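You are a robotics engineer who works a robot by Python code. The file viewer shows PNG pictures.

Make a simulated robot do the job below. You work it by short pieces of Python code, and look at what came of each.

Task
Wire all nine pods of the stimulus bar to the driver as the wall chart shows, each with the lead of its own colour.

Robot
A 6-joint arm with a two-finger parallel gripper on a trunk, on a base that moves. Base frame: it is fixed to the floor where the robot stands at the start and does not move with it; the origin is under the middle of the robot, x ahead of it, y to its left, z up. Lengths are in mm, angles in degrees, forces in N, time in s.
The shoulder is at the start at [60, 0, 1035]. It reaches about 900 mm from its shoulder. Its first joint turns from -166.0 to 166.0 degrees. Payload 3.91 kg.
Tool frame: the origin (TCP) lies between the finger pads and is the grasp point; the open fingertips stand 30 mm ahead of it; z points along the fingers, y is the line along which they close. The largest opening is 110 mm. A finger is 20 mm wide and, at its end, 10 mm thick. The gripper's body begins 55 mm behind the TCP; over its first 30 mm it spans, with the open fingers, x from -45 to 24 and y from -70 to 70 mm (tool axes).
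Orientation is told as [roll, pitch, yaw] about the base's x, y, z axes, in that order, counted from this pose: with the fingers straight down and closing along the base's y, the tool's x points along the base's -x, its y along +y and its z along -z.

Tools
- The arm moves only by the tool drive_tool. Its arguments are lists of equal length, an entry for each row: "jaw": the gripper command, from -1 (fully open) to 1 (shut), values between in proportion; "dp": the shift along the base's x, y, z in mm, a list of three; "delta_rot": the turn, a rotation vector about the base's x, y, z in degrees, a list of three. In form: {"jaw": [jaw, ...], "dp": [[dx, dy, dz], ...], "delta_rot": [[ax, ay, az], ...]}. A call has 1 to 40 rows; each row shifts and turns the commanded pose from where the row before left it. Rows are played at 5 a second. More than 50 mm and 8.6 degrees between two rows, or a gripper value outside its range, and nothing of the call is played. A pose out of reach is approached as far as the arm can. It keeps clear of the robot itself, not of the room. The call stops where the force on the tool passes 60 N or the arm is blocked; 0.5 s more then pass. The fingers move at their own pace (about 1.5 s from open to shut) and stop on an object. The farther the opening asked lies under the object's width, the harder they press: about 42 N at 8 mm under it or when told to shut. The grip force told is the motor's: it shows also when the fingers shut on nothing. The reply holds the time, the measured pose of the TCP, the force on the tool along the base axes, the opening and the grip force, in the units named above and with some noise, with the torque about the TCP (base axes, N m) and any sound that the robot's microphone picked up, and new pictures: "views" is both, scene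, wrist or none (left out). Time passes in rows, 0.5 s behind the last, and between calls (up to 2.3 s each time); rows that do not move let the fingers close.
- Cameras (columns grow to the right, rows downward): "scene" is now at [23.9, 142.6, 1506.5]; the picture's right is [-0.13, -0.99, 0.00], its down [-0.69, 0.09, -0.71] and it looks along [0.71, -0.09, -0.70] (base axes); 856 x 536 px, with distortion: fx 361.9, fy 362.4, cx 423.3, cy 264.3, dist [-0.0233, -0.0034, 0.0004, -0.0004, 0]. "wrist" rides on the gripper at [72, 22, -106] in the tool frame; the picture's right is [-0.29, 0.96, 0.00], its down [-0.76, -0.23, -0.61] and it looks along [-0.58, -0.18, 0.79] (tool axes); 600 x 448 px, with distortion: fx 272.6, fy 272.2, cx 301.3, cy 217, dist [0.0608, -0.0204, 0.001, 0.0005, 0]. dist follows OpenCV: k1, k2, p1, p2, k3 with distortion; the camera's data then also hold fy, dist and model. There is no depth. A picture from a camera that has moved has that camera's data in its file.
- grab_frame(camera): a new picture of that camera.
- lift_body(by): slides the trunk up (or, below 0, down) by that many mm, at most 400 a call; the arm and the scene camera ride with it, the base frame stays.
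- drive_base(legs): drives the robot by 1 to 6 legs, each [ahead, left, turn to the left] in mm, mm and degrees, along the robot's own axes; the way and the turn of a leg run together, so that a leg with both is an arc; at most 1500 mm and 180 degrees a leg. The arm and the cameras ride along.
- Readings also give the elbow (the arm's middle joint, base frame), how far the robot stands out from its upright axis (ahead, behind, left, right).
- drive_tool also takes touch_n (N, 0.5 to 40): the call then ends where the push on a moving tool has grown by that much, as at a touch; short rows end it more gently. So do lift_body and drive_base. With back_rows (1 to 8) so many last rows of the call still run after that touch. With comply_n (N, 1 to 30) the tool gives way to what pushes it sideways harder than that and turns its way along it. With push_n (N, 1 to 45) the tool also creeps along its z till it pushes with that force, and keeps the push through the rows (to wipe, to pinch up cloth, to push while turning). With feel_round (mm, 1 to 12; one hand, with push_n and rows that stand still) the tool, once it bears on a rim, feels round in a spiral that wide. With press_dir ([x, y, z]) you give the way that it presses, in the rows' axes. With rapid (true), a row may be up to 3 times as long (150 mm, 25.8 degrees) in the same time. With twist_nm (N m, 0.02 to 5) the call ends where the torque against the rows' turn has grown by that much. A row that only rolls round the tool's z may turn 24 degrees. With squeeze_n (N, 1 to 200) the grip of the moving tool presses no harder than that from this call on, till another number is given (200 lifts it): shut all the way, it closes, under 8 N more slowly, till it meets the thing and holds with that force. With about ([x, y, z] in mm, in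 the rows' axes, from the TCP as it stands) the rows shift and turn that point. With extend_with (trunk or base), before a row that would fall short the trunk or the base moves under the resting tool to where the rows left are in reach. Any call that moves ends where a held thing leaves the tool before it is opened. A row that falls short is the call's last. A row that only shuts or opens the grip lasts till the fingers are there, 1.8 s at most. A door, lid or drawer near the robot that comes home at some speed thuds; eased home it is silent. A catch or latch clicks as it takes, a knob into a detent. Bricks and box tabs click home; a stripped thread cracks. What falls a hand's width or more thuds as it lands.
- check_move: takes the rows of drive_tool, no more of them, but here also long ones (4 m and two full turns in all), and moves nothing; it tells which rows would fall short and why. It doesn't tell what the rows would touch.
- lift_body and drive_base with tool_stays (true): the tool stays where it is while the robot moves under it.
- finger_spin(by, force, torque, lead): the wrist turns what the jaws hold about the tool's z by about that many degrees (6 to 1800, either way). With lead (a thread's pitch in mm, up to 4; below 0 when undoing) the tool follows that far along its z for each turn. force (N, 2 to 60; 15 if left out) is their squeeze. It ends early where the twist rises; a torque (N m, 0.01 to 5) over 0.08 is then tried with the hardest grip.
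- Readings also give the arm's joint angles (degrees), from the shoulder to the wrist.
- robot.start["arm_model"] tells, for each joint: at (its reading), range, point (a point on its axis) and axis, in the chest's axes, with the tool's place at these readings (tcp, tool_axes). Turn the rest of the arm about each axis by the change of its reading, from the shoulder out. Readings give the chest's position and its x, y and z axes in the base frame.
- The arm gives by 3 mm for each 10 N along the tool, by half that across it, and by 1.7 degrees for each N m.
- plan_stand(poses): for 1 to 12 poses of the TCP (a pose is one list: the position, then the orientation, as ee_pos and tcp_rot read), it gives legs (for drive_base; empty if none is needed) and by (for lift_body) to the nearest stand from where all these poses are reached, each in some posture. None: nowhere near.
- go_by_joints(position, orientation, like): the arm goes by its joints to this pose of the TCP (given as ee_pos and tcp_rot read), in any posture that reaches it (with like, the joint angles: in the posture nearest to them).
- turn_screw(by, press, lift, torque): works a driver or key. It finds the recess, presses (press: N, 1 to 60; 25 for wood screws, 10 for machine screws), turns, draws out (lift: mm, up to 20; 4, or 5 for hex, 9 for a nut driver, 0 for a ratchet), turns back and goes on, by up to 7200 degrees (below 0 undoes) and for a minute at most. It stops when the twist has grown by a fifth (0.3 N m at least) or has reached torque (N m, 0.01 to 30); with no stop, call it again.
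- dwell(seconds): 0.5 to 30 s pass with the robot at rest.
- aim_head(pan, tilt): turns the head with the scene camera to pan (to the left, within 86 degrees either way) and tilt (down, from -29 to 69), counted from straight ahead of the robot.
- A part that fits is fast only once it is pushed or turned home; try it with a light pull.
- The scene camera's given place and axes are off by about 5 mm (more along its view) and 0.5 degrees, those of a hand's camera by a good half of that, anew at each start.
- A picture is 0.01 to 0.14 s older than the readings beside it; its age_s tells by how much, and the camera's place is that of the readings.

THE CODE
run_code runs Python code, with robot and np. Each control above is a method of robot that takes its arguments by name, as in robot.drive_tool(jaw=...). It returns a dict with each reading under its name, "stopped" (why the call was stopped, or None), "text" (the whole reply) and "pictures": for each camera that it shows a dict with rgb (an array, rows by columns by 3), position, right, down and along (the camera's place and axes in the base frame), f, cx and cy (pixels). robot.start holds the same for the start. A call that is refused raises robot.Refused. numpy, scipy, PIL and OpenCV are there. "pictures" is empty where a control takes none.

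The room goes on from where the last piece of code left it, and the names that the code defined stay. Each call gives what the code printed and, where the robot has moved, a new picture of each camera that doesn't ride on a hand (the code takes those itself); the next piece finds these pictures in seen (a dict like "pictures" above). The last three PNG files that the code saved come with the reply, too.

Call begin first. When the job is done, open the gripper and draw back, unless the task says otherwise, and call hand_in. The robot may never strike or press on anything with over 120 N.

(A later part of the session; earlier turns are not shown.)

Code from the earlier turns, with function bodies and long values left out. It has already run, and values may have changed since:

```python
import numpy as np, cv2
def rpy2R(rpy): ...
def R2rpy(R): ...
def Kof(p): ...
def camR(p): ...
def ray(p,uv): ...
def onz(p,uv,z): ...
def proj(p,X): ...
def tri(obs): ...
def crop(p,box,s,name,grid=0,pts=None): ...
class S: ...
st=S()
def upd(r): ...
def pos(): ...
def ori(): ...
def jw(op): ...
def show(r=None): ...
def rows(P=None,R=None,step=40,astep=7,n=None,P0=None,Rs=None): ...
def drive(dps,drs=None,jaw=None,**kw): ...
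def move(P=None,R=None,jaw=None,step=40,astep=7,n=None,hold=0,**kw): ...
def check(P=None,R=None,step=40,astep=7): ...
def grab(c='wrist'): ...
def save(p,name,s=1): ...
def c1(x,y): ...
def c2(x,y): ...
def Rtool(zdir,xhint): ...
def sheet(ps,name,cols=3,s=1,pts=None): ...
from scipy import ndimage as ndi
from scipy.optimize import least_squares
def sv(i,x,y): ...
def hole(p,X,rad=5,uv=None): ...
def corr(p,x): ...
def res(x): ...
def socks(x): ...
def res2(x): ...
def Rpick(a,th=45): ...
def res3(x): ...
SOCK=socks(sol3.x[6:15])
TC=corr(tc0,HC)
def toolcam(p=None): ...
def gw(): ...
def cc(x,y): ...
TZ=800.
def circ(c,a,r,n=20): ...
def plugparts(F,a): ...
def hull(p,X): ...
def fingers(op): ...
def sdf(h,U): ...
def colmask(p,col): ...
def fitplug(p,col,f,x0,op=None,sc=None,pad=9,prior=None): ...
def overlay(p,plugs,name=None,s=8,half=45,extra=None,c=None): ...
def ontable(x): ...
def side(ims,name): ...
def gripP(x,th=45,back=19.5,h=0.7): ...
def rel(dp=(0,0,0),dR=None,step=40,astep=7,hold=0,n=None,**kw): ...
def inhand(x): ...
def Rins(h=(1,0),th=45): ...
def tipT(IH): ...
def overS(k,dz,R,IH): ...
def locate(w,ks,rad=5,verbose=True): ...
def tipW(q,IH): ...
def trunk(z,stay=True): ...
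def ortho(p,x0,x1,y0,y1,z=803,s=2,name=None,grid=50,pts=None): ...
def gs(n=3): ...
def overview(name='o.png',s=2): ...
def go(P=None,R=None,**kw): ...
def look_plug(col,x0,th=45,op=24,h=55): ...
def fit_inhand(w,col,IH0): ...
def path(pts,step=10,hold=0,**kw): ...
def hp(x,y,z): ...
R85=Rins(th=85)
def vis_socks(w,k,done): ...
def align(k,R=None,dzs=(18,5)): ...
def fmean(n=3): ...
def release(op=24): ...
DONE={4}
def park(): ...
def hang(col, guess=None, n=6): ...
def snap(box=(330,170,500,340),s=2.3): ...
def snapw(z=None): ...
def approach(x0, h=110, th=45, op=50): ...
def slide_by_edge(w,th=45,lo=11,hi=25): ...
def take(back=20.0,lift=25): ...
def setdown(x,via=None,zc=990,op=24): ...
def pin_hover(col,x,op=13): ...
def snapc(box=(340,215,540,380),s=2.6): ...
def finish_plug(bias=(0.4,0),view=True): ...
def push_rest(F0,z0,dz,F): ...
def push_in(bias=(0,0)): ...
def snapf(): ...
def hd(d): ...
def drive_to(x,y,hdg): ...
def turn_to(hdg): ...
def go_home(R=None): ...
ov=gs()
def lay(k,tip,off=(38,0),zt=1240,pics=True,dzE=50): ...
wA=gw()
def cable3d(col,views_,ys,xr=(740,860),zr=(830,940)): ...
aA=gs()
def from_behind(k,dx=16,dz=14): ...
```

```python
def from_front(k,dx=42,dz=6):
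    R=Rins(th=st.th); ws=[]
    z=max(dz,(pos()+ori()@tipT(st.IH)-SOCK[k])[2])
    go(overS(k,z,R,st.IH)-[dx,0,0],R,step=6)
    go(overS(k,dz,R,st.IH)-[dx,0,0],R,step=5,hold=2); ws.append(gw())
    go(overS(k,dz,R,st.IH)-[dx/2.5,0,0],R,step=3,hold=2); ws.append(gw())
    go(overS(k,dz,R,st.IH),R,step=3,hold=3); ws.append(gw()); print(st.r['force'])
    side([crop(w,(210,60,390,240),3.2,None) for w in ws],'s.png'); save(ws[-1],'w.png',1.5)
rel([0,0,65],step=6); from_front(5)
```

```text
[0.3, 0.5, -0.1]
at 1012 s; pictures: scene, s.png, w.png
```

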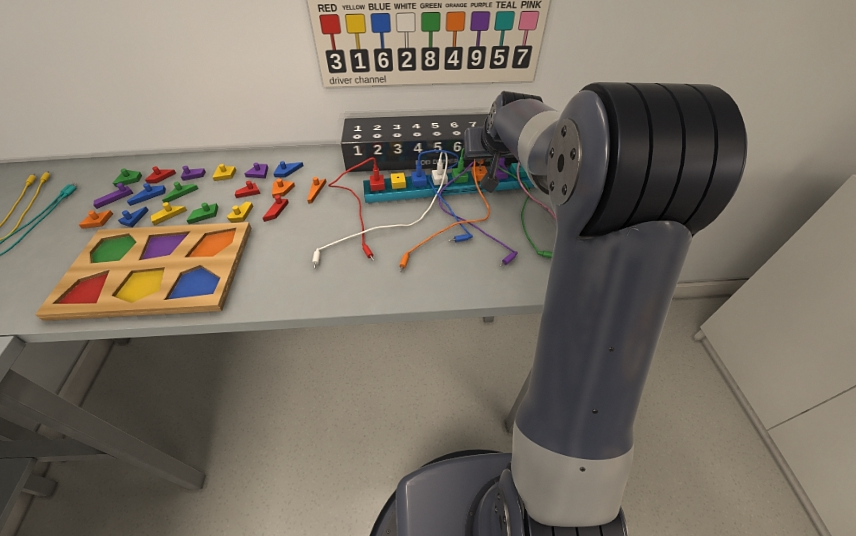

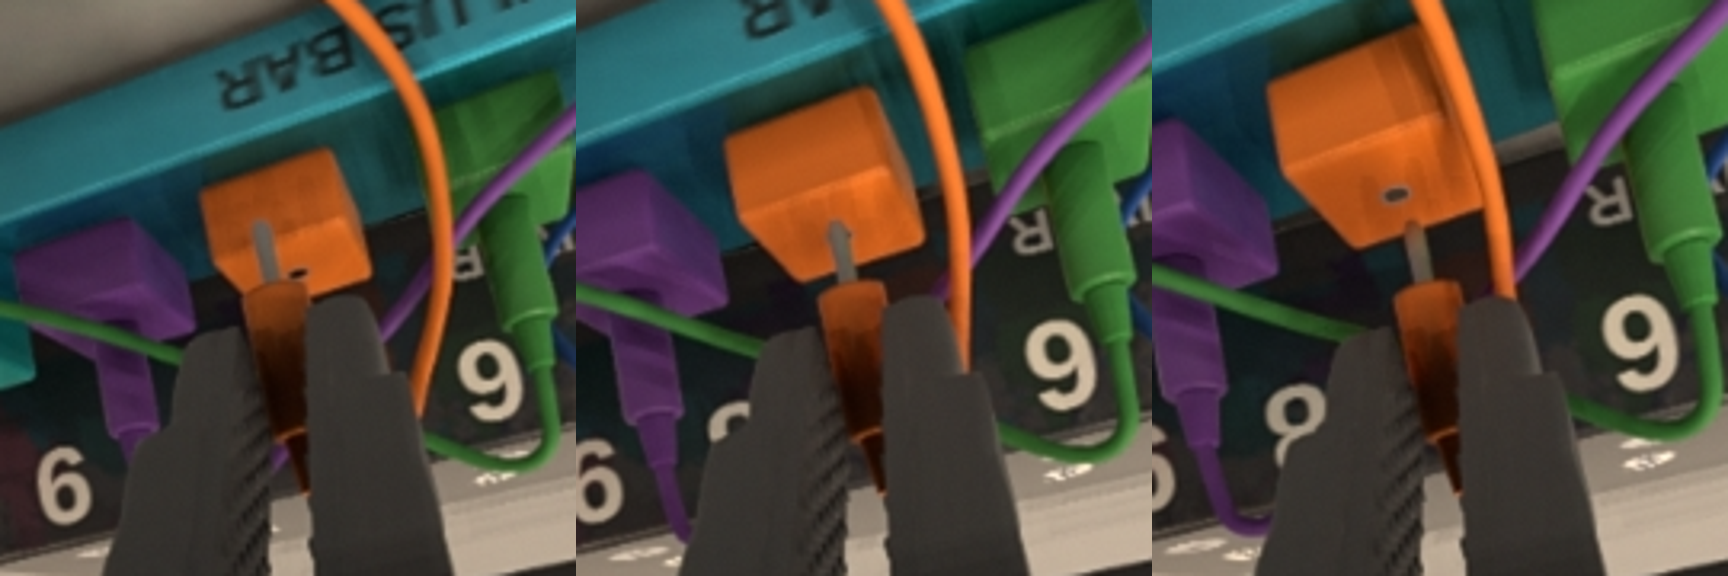

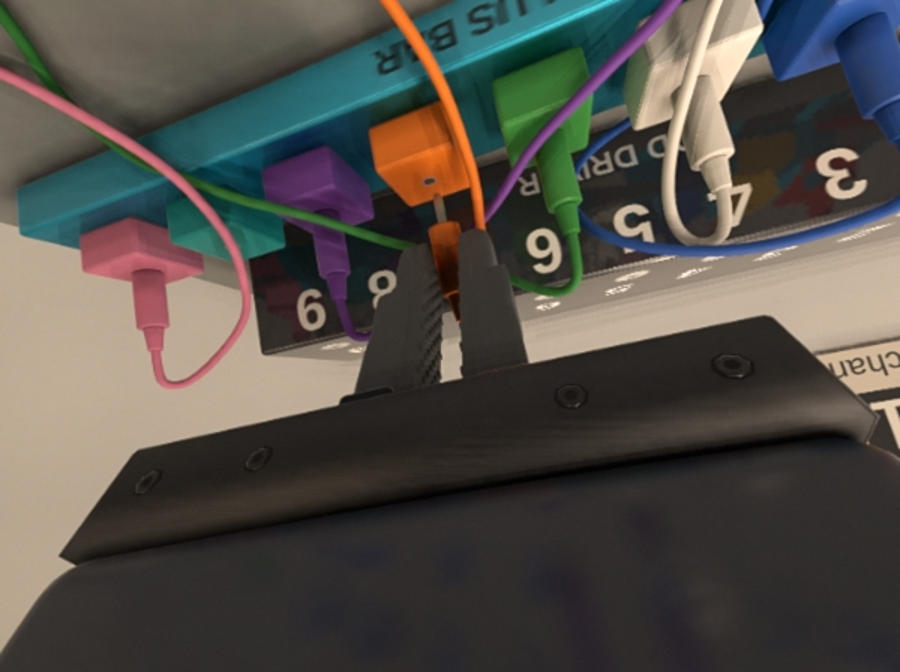

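```python
def locate(w,ks,rad=5,verbose=True):
    w=dict(w)
    if 'tcp' in w and 'tcp_c' in w:   # blend the arm's reading with the camera's
        w['position']=w['position']+0.5*(w['tcp']+np.array([0,0.5,0])-w['tcp_c'])
    w0=w; ob=[(k,hole(w,SOCK[k],rad)) for k in ks]; ob=[(k,h) for k,h in ob if h is not None]
    def solve(ob):
        def rs(x):
            q=corr(w,x); return np.concatenate([(proj(q,SOCK[k])-h)/0.3 for k,h in ob]+[x[:3]/0.8,x[3:]/0.12])
        return least_squares(rs,np.zeros(6))
    s=solve(ob)
    while len(ob)>1 and 2*s.cost>9+2.5*len(ob):
        cand=[(solve(ob[:i]+ob[i+1:]),i) for i in range(len(ob)) if ob[i][0]!=getattr(st,'k',-1) or len(ob)>2]
        s,i=min(cand,key=lambda c:c[0].cost); ob=ob[:i]+ob[i+1:]
    q=corr(w,s.x); Rt=camR(q)@camR(TC).T; q['R_c']=Rt; q['tcp_c']=q['position']-Rt@TC['position']
    if verbose: print('locate',[k for k,h in ob],'shift',q['position']-w['position'],s.x[3:],'res',np.round(s.fun[:-6]*0.3,1))
    return q,ob
def relook(k=None):
    k=st.k if k is None else k; st.k=k
    w=gw(); q,ob=locate(w,vis_socks(w,k,DONE),rad=4); st.e=tipW(q,st.IH)-SOCK[k]; st.q=q; print('tip-socket',st.e,'target seen',k in [j for j,h in ob])
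    overlay(toolcam(w),[inhand(st.IH)],'f.png',s=8,half=45,extra=np.atleast_2d(proj(q,SOCK)),c=(291,135)); return k in [j for j,h in ob]
seen_=relook(5); e=st.e
rel([-e[0],-e[1],4.5-e[2]],hold=3); seen_=relook(5)
if seen_ and np.abs(st.e[:2]).max()<1.5: finish_plug(bias=(0.6+0.4*st.e[0],0.3*st.e[1]))
```

```text
locate [5] shift [ 0.08 -0.17  0.21] [-0.02 -0.01 -0.  ] res [-0.  0.]
tip-socket [-0.77  1.8   6.12] target seen True
locate [5] shift [-0.14  0.52 -0.39] [0.04 0.02 0.01] res [ 0. -0.]
tip-socket [ 0.7  -0.86  4.53] target seen True
 cmd -4 z -4.0 [ 1.12 -1.35  1.07]
 cmd -6 z -5.4 [ 1.28 -1.33  3.09]
 cmd -8 z -7.9 [ 1.09 -0.85  2.82]
 cmd -10 z -10.2 [ 1.14 -0.89  4.24]
 cmd -13 z -10.1 [1.43 1.03 7.36]
 cmd -16 z -13.0 [-0.65  0.83 10.67]
 cmd -19 z -16.4 [-0.73  1.23  8.74]
 cmd -22 z -16.9 [-1.5  -0.85 13.74]
 cmd -24 z -14.9 [ 0.26 -0.44 16.93]
locate [7] shift [-0.42 -1.14  1.1 ] [-0.09 -0.08 -0.05] res [-0.1  0.1]
pressed tip [  0.48  -1.79 -12.36]
seated False
at 1028 s; pictures: scene, f.png, g.png
```

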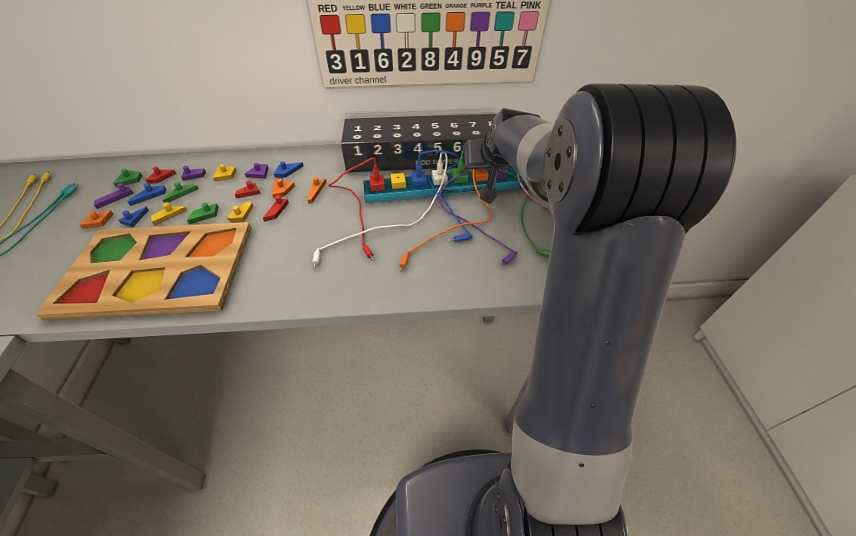

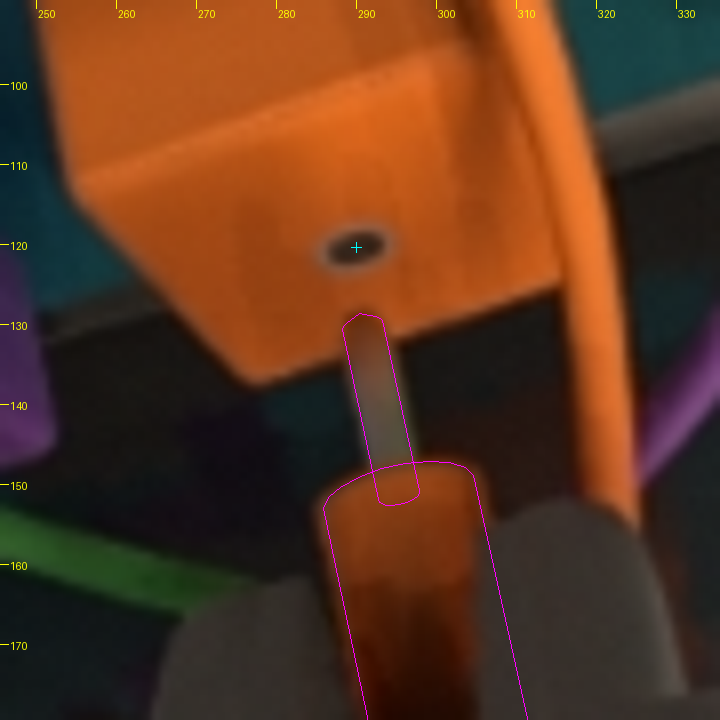

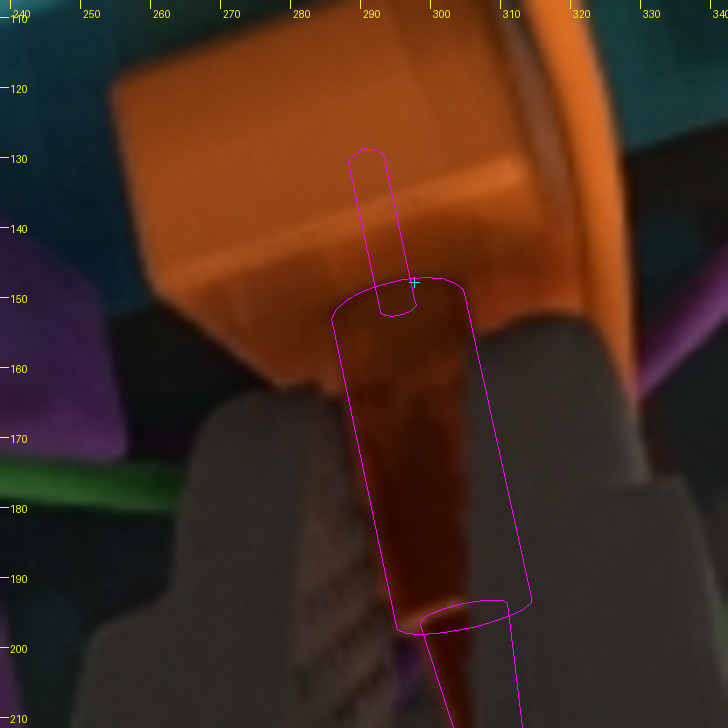

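```python
release(); rel([-50,0,70],step=15,hold=2); save(gw(),'w.png',1.5); park(); ov=overview()
```

```text
pull -15.1 -15.2 [ 1.86 -1.06  2.27]
  pull -14.1 -15.1 [ 2.03 -1.03  0.24]
  pull -13.1 -15.0 [ 0.54 -1.29 -3.01]
held True reseated with [ 0.18 -0.92  3.87]
at 1048 s; pictures: scene, g.png, w.png, o.png
```

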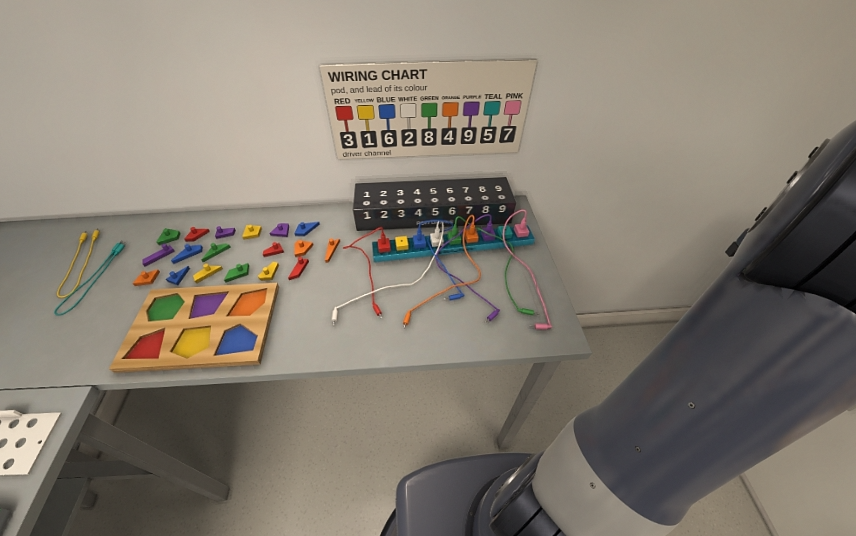

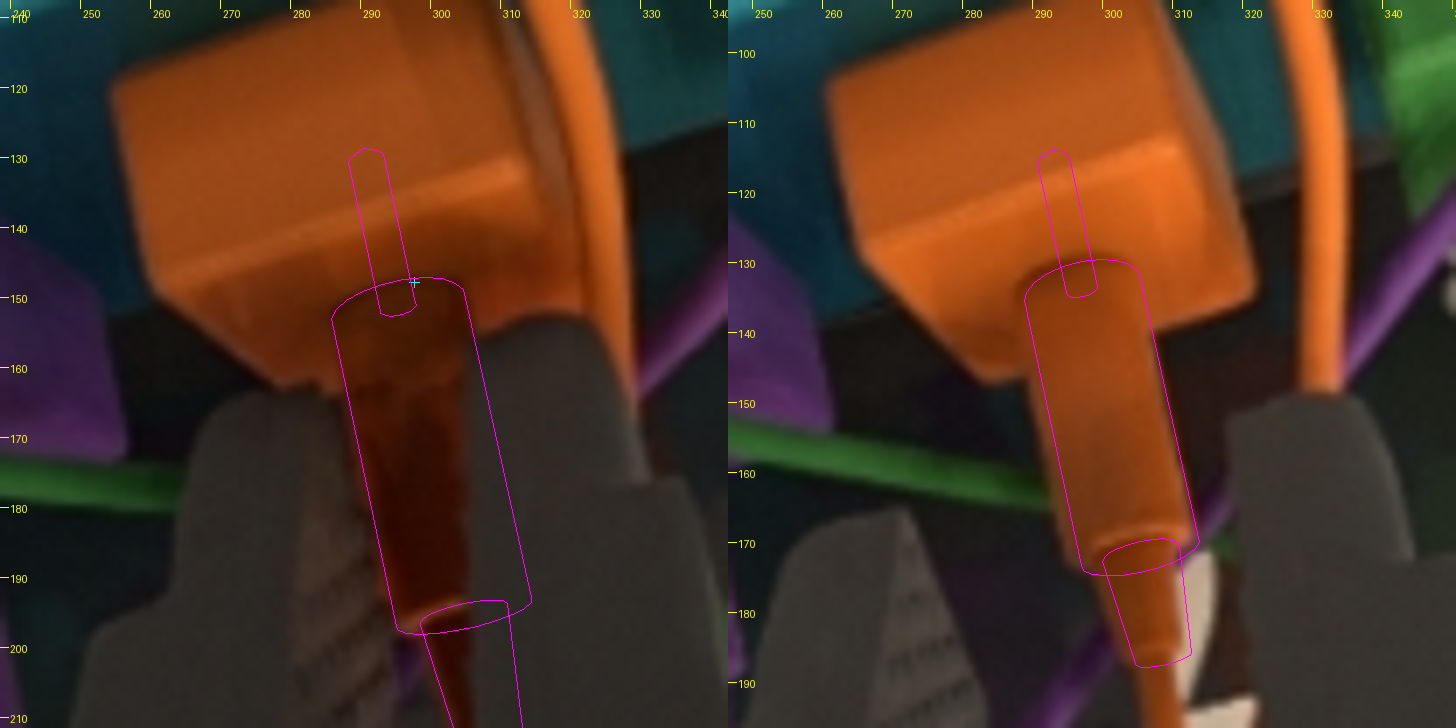

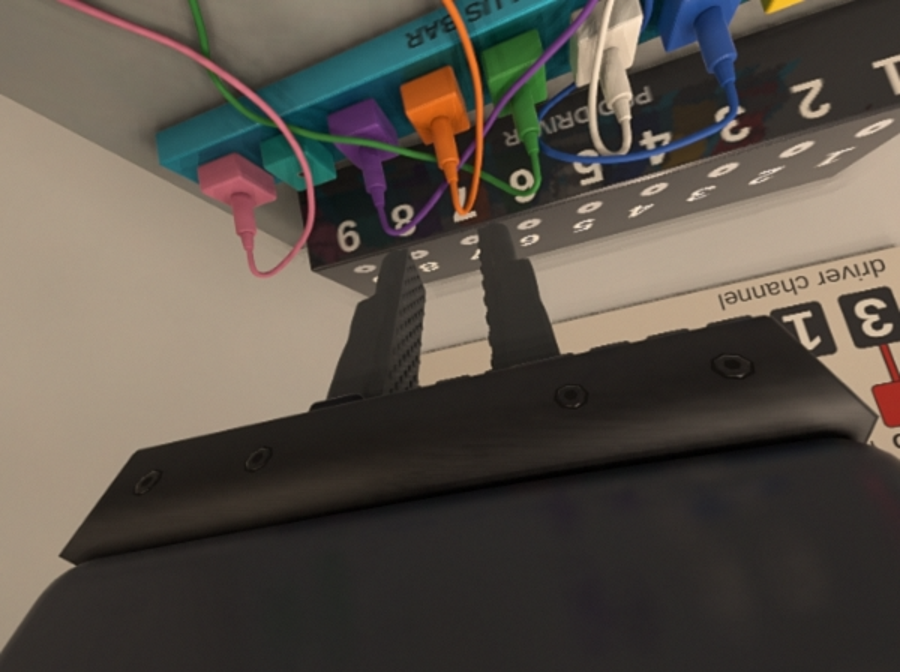

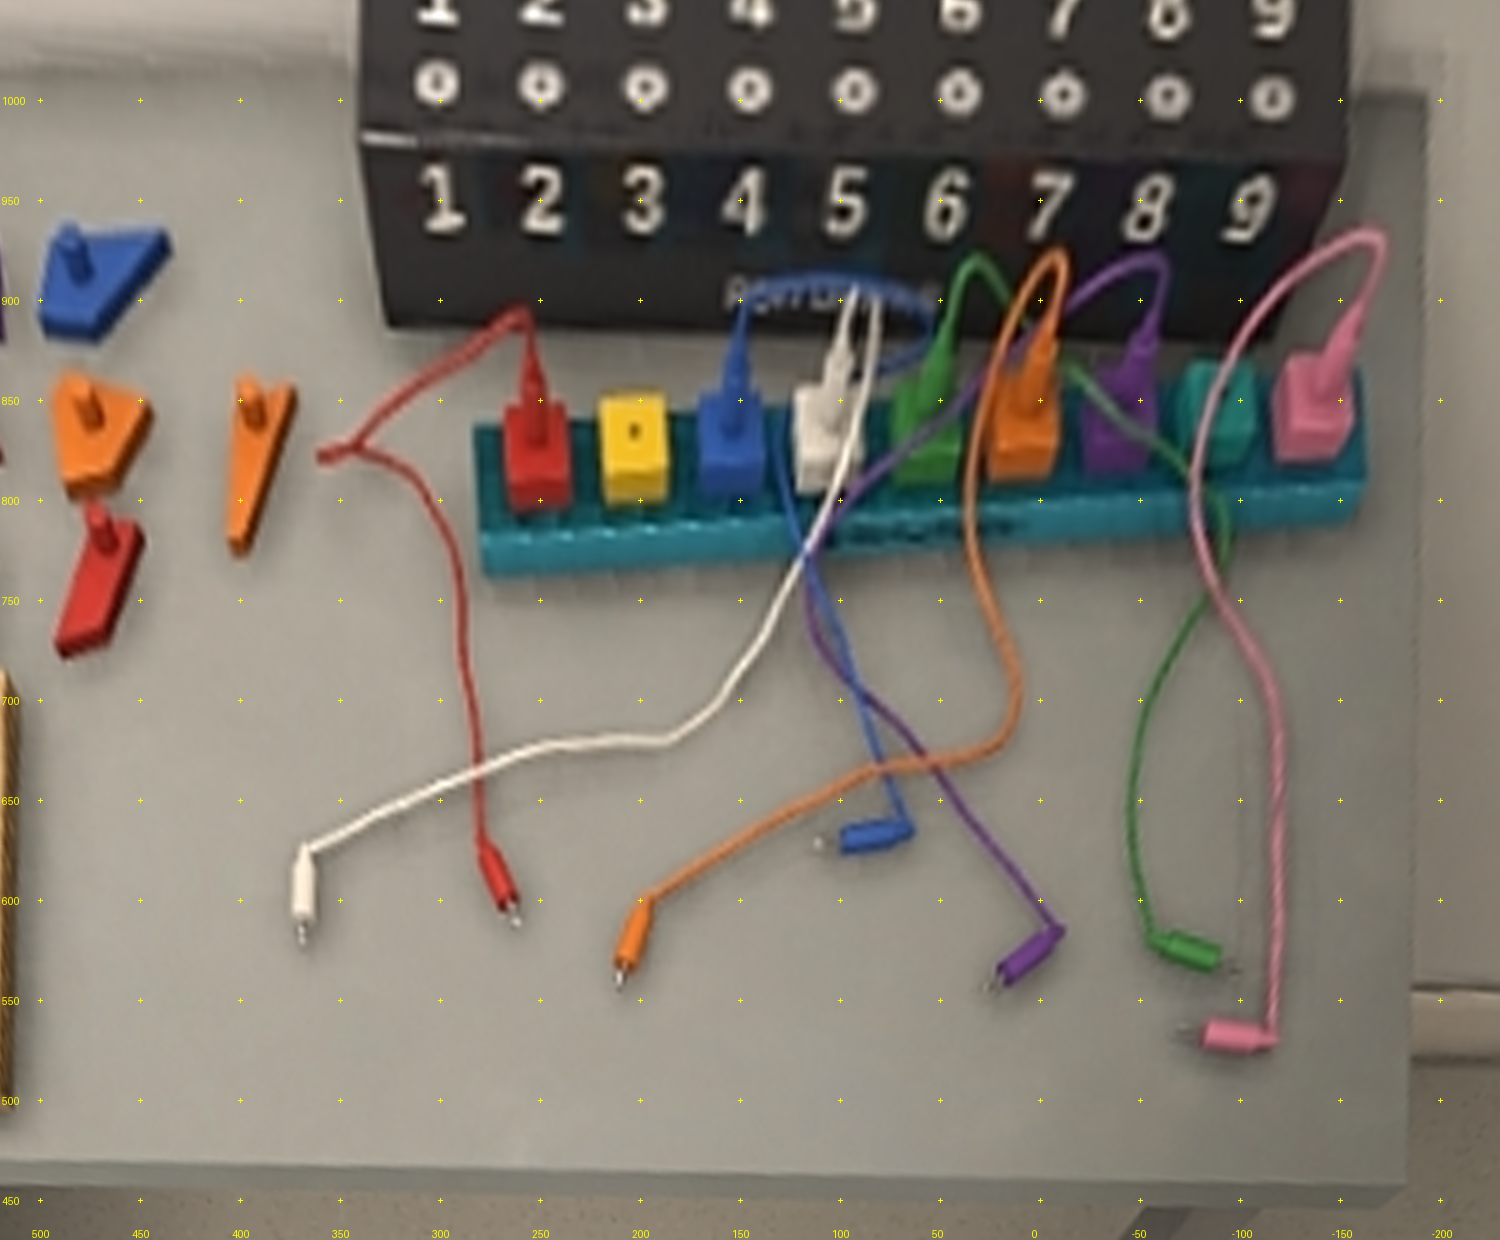

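```python
def go_far():
    go([450,-150,1150],rpy2R([0,0,0]))
    drive_to(98,482,0); turn_to(35); drive_to(146,516,35); print(st.r['robot x, y, heading'])
    upd(robot.aim_head(pan=10,tilt=42))
go_far(); far1=gs(); a_=ortho(far1,450,1020,750,1250,s=1.8)
Rv=rpy2R([0,-25,35]); go([660,870,1020],Rv,jaw=-1); go([790,980,920],Rv,hold=3); show(); w=gw(); b_=ortho(w,740,980,880,1130,s=4,grid=20); side([a_,b_],'o.png')
```

```text
[148.2, 512.3, 35.5]
t 1061.2 pos [791.8, 981.3, 919.2] rot [0.0, -24.9, 35.3] F [0.2, 0.9, -0.7] T [0.01, 0.01, 0.01] op 109.5 gf 0.0 stop None q [-0.3, 66.8, 0.0, 34.4, -0.3, 53.7, 0.6] []
at 1061 s; pictures: scene, o.png
```

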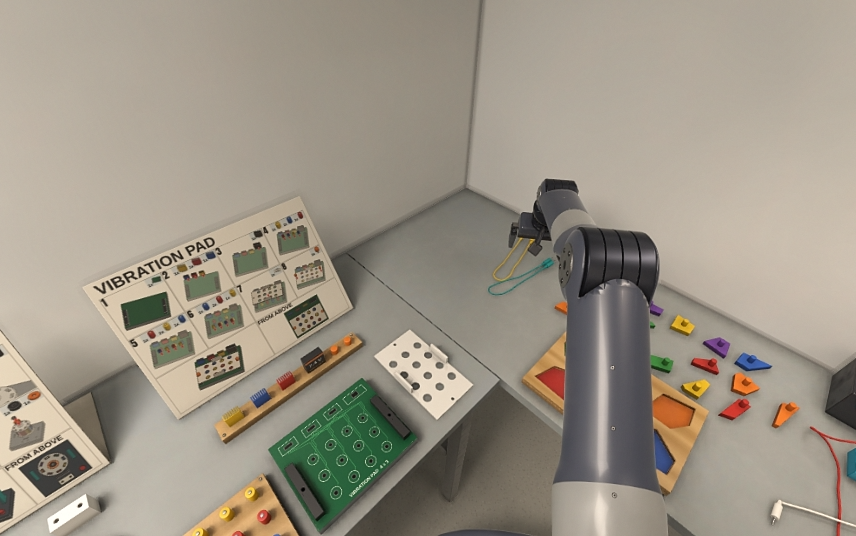

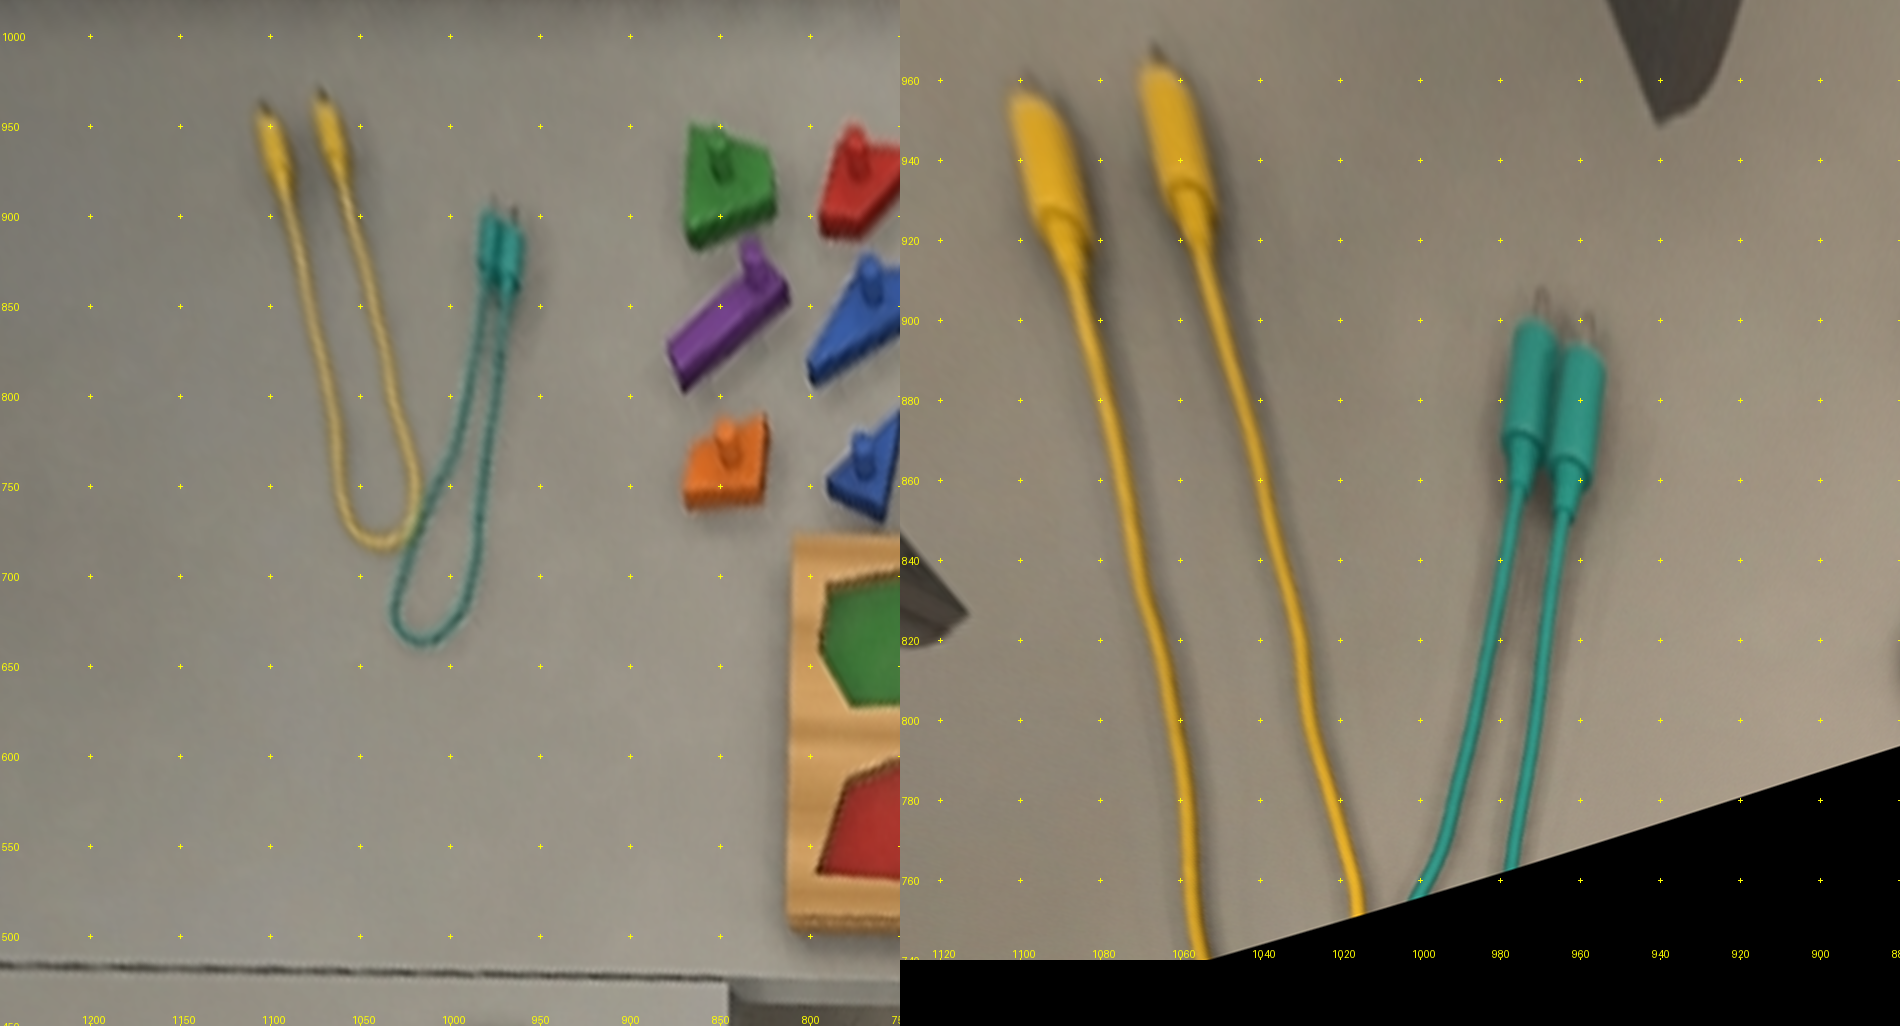

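```python
def cable_at(w,col,c,hdg,half=14,L=12):
    # centre line of a cord lying on the table near c
    M=ndi.gaussian_filter(colmask(w,col),0.6); a=np.array(hd(hdg)); n=np.array([-a[1],a[0]]); ts=np.arange(-half,half,0.25); P=[]
    for s in np.linspace(-L,L,7):
        Q=np.c_[np.array(c)+s*a+np.outer(ts,n),np.full(len(ts),TZ+2)]; uv=proj(w,Q); v=ndi.map_coordinates(M,[uv[:,1],uv[:,0]],order=1)
        if v.max()>0.4: v=np.clip(v-0.5*v.max(),0,None); P.append((s,(v*ts).sum()/v.sum()))
    P=np.array(P); k,b=np.polyfit(P[:,0],P[:,1],1); return np.array(c)+b*n,hdg+np.degrees(np.arctan(k)),len(P)
def grab_cable(col,c,hdg,op=16,tilt=0):
    Rf=lambda h:rpy2R([0,-tilt,h]); cn=np.array([10 if tilt else 0,0,30.])
    R=Rf(hdg); go(np.r_[c,TZ+70]-R@cn,R,jaw=jw(50),hold=3); w=gw(); c,hdg,n=cable_at(w,col,c,hdg); print(c,hdg,n)
    R=Rf(hdg); P=np.r_[c,TZ]-R@cn; go(P+[0,0,8],R,jaw=jw(op),step=12,hold=2)
    r=rel([0,0,-13],step=1,touch_n=2.5); print((pos()+ori()@cn)[2]-TZ); w1=gw()
    drive([[0,0,0]]*3,jaw=1); show(); w2=gw()
    side([crop(g,(240,110,360,250),4.5,None) for g in (w1,w2)],'g.png')
go([715,983,960],rpy2R([0,-8,0]))
grab_cable('teal',[715,983],-3)
rel([0,0,4]); rel([-140,-10,0],step=6,hold=1); rel([0,0,-3],step=1); drive([[0,0,0]]*3,jaw=jw(16)); rel([0,0,80],step=15)
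go([700,960,940],rpy2R([0,-10,35]),jaw=-1,hold=3); w=gw(); ortho(w,600,950,860,1130,s=3,grid=20,name='o.png')
```

```text
[714.99 982.76] -6.621813786678111 7
STOPPED stopped in row 11: the force on the tool changed by as much as was asked; the commanded pose now lies on the row's line, as far along as the tool got
-0.19958876742282428
t 1069.2 pos [713.5, 983.7, 830.0] rot [-0.4, 0.0, -6.7] F [-0.3, 0.8, 0.2] T [-0.01, -0.03, 0.02] op 1.6 gf 41.9 stop None q [-4.3, 78.2, 0.0, 23.5, -0.2, 78.4, 46.5] []
at 1081 s; pictures: scene, g.png, o.png
```

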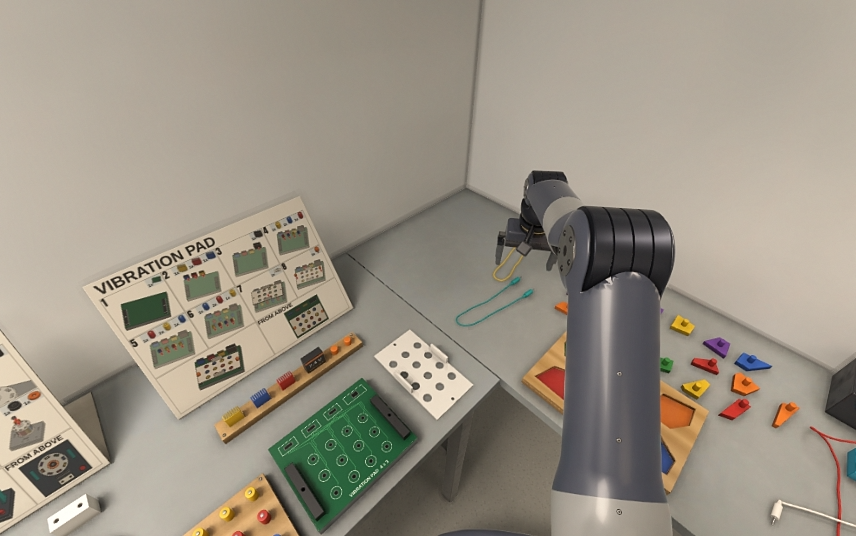

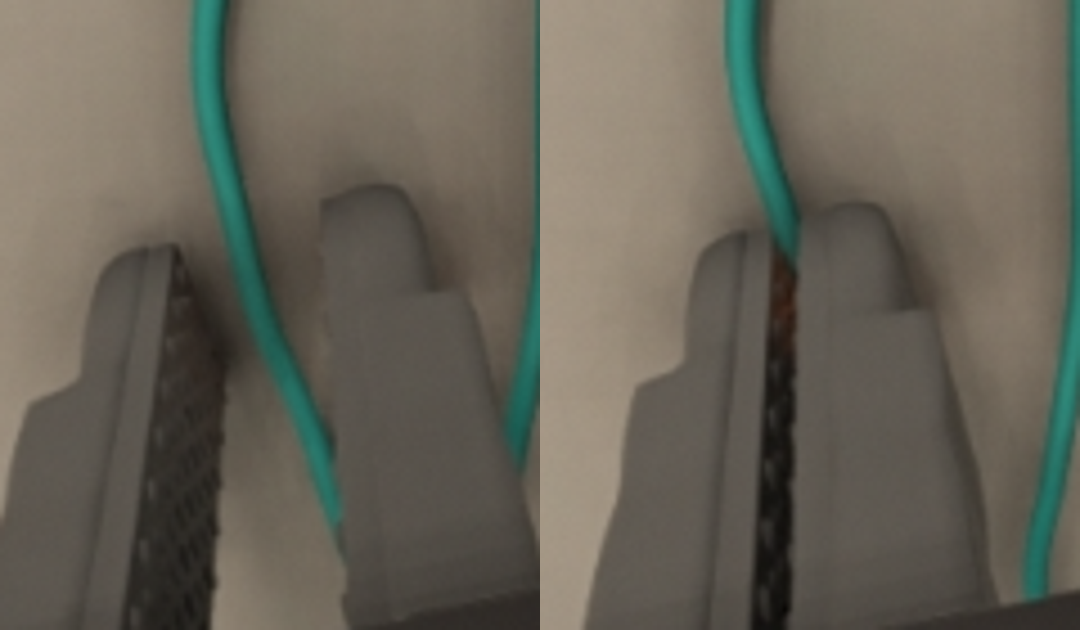

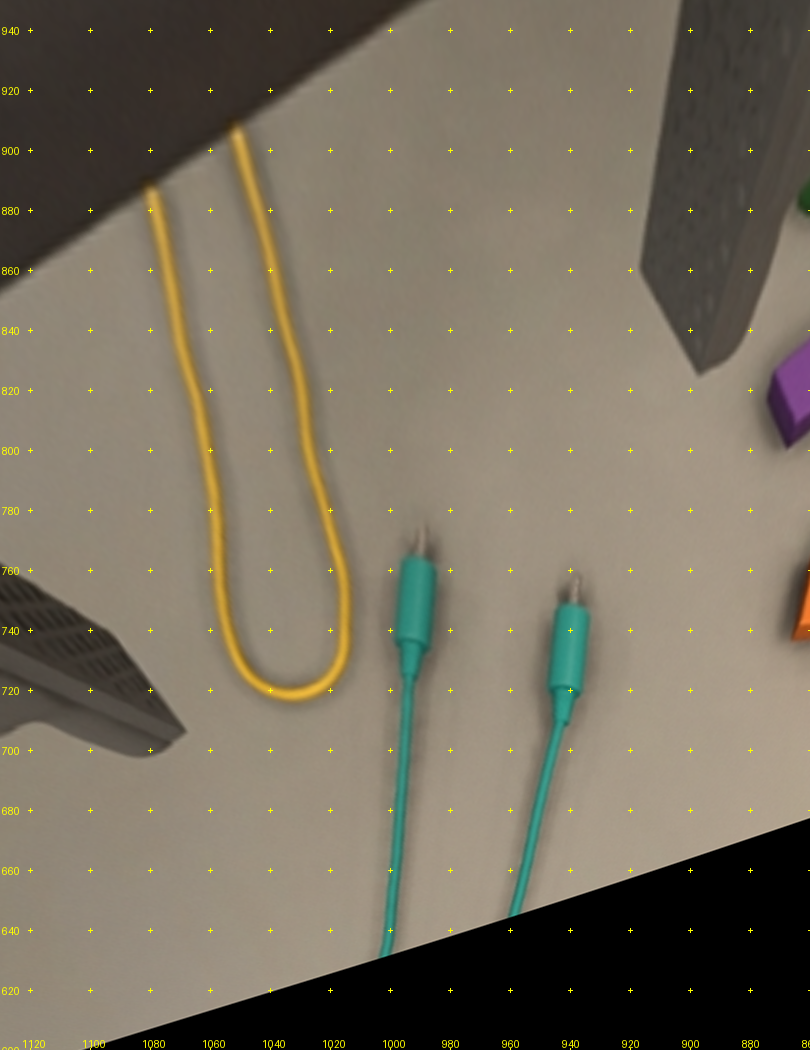

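```python
x0=[760,990,-4]; P,R=gripP(x0); a=ontable(x0)[1]
path([([650,930,1010],rpy2R([0,0,100])),([660,950,1000],Rpick(a,15)),(P+[0,0,100],R)],step=25); show()
look_plug('teal',x0,op=19); take(); show()
```

```text
t 1088.3 pos [725.7, 994.3, 930.2] rot [0.3, 45.0, 176.2] F [-0.7, 0.8, 0.4] T [0.01, 0.0, -0.04] op 109.8 gf 0.1 stop None q [-14.1, 59.4, 0.0, 54.7, -50.4, 47.8, -97.2] []
far fit [755.77 989.4   -4.94] 0.9824149917431508
near fit [757.59 991.33  -5.24] 0.9675224171576663
STOPPED stopped in row 11: the force on the tool changed by as much as was asked; the commanded pose now lies on the row's line, as far along as the tool got
touch True [-0.04, -0.15, 0.07] corner height -0.6 -0.1
opening 10.5 [0.6, -0.5, 0.0]
in hand [20.8  5.4  0.   0.1] op 10.5
t 1097.1 pos [724.1, 992.2, 852.4] rot [-0.2, 44.7, 174.3] F [-0.5, 0.2, -0.4] T [0.06, 0.0, 0.0] op 10.5 gf 41.8 stop None q [-14.2, 66.9, 0.0, 54.5, -55.5, 44.3, -88.2] []
at 1097 s; pictures: scene, f.png, g.png
```

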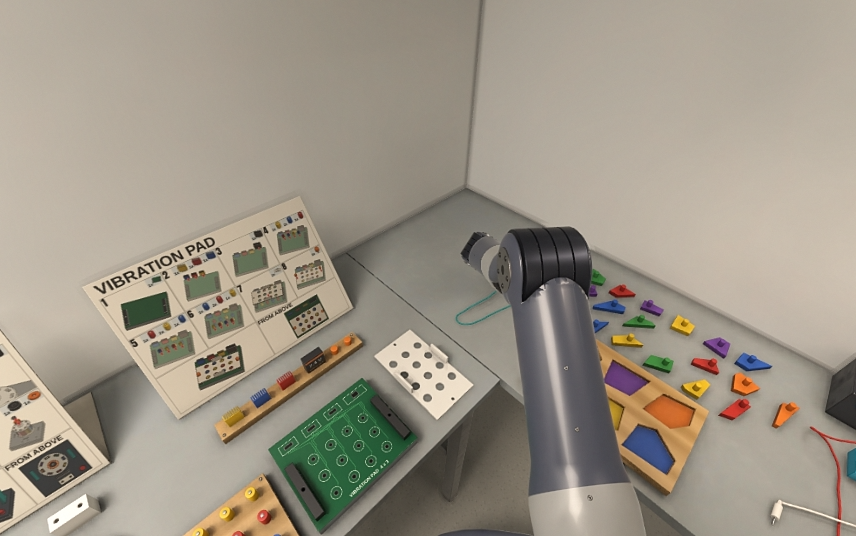

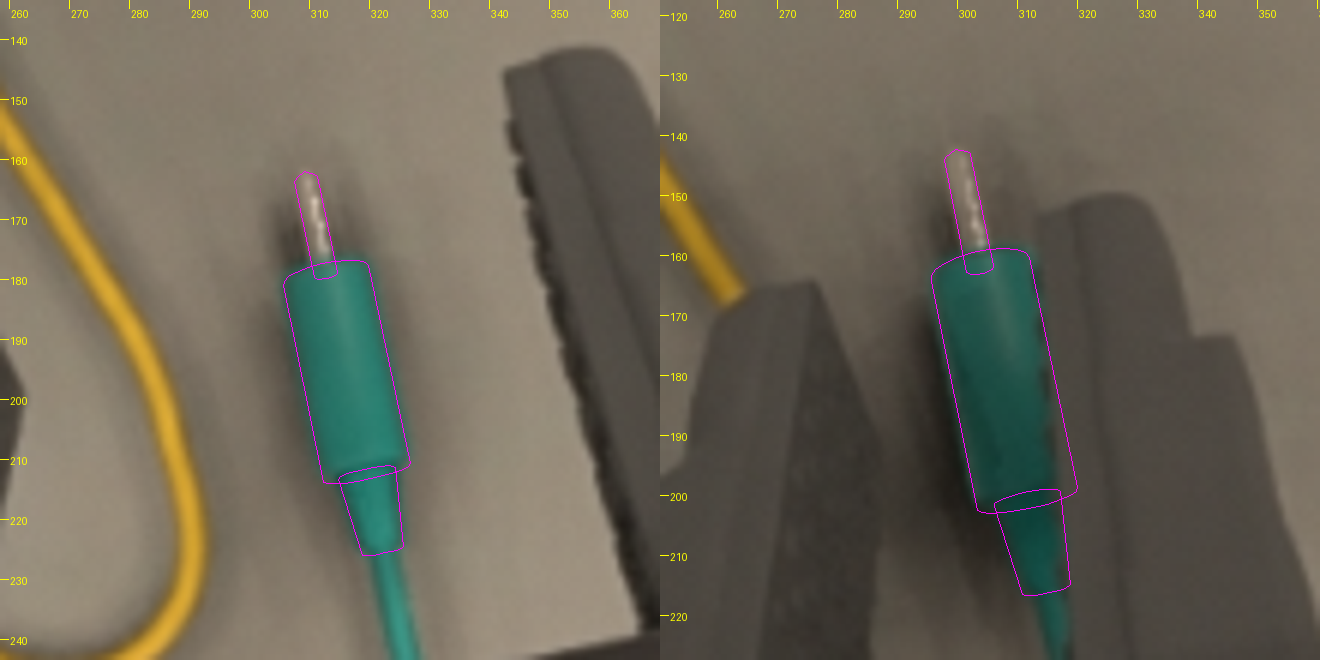

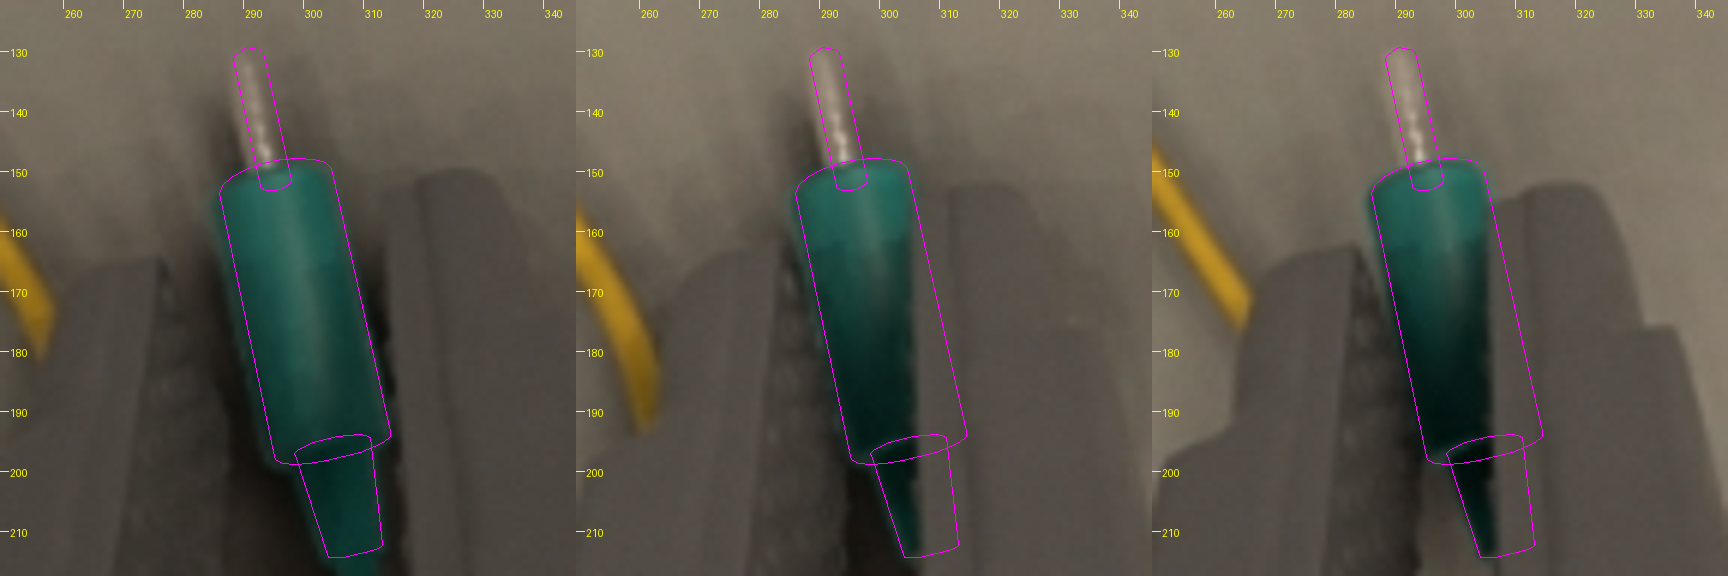

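```python
path([([680,1010,1000],Rpick(a,40)),([620,1040,1180],Rpick(hd(10),40)),([600,1030,1290],Rpick(hd(20),42))],step=10,hold=2)
ims=[crop(gs(1),(380,60,620,360),2.5,None)]
path([([500,870,1300],rpy2R([0,15,150])),([490,830,1310],rpy2R([0,-12,90])),([540,830,1340],Rins(hd(35),th=60))],step=8,hold=2); show()
ims.append(crop(gs(1),(380,60,620,360),2.5,None)); side(ims,'s.png')
```

```text
t 1119.2 pos [541.3, 828.6, 1338.8] rot [0.1, -30.1, 35.0] F [0.0, -0.1, 0.2] T [-0.01, 0.03, 0.02] op 10.5 gf 42.0 stop None q [-4.0, 8.6, 0.0, 55.2, -2.2, 86.2, 4.0] []
at 1119 s; pictures: scene, s.png
```

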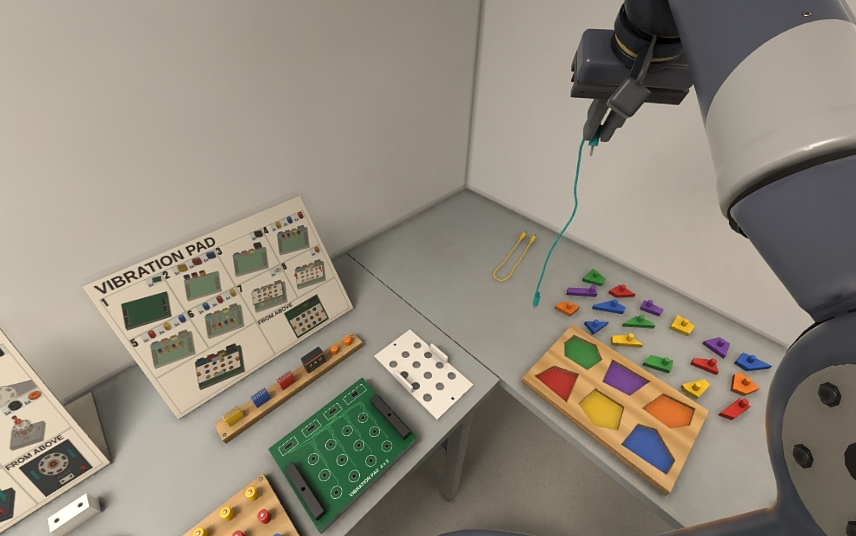

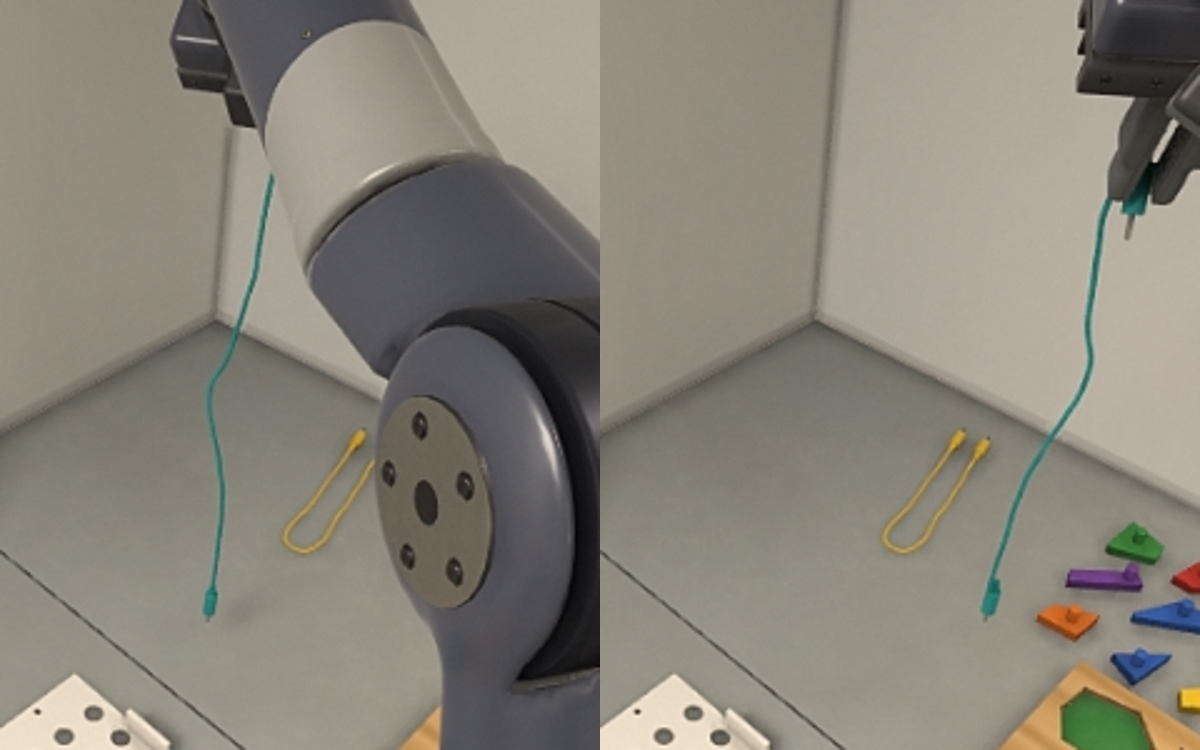

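```python
go_home()
go([500,90,1300],R85,step=6); upd(robot.dwell(seconds=15))
lay(7,(525,110),off=(38,15),zt=1245,dzE=80); wA=gw(); save(wA,'w.png',2)
```

```text
[93.3, 65.7, -0.8]
t 1128.9 pos [601.0, 58.0, 1344.5] rot [-0.1, -29.9, -1.2] F [-0.5, 0.0, -0.5] T [0.04, -0.03, 0.01] op 10.5 gf 42.0 stop None q [0.1, 9.8, 0.0, 52.7, -0.2, 87.6, 0.2] []
at 1176 s; pictures: scene, s.png, w.png
```

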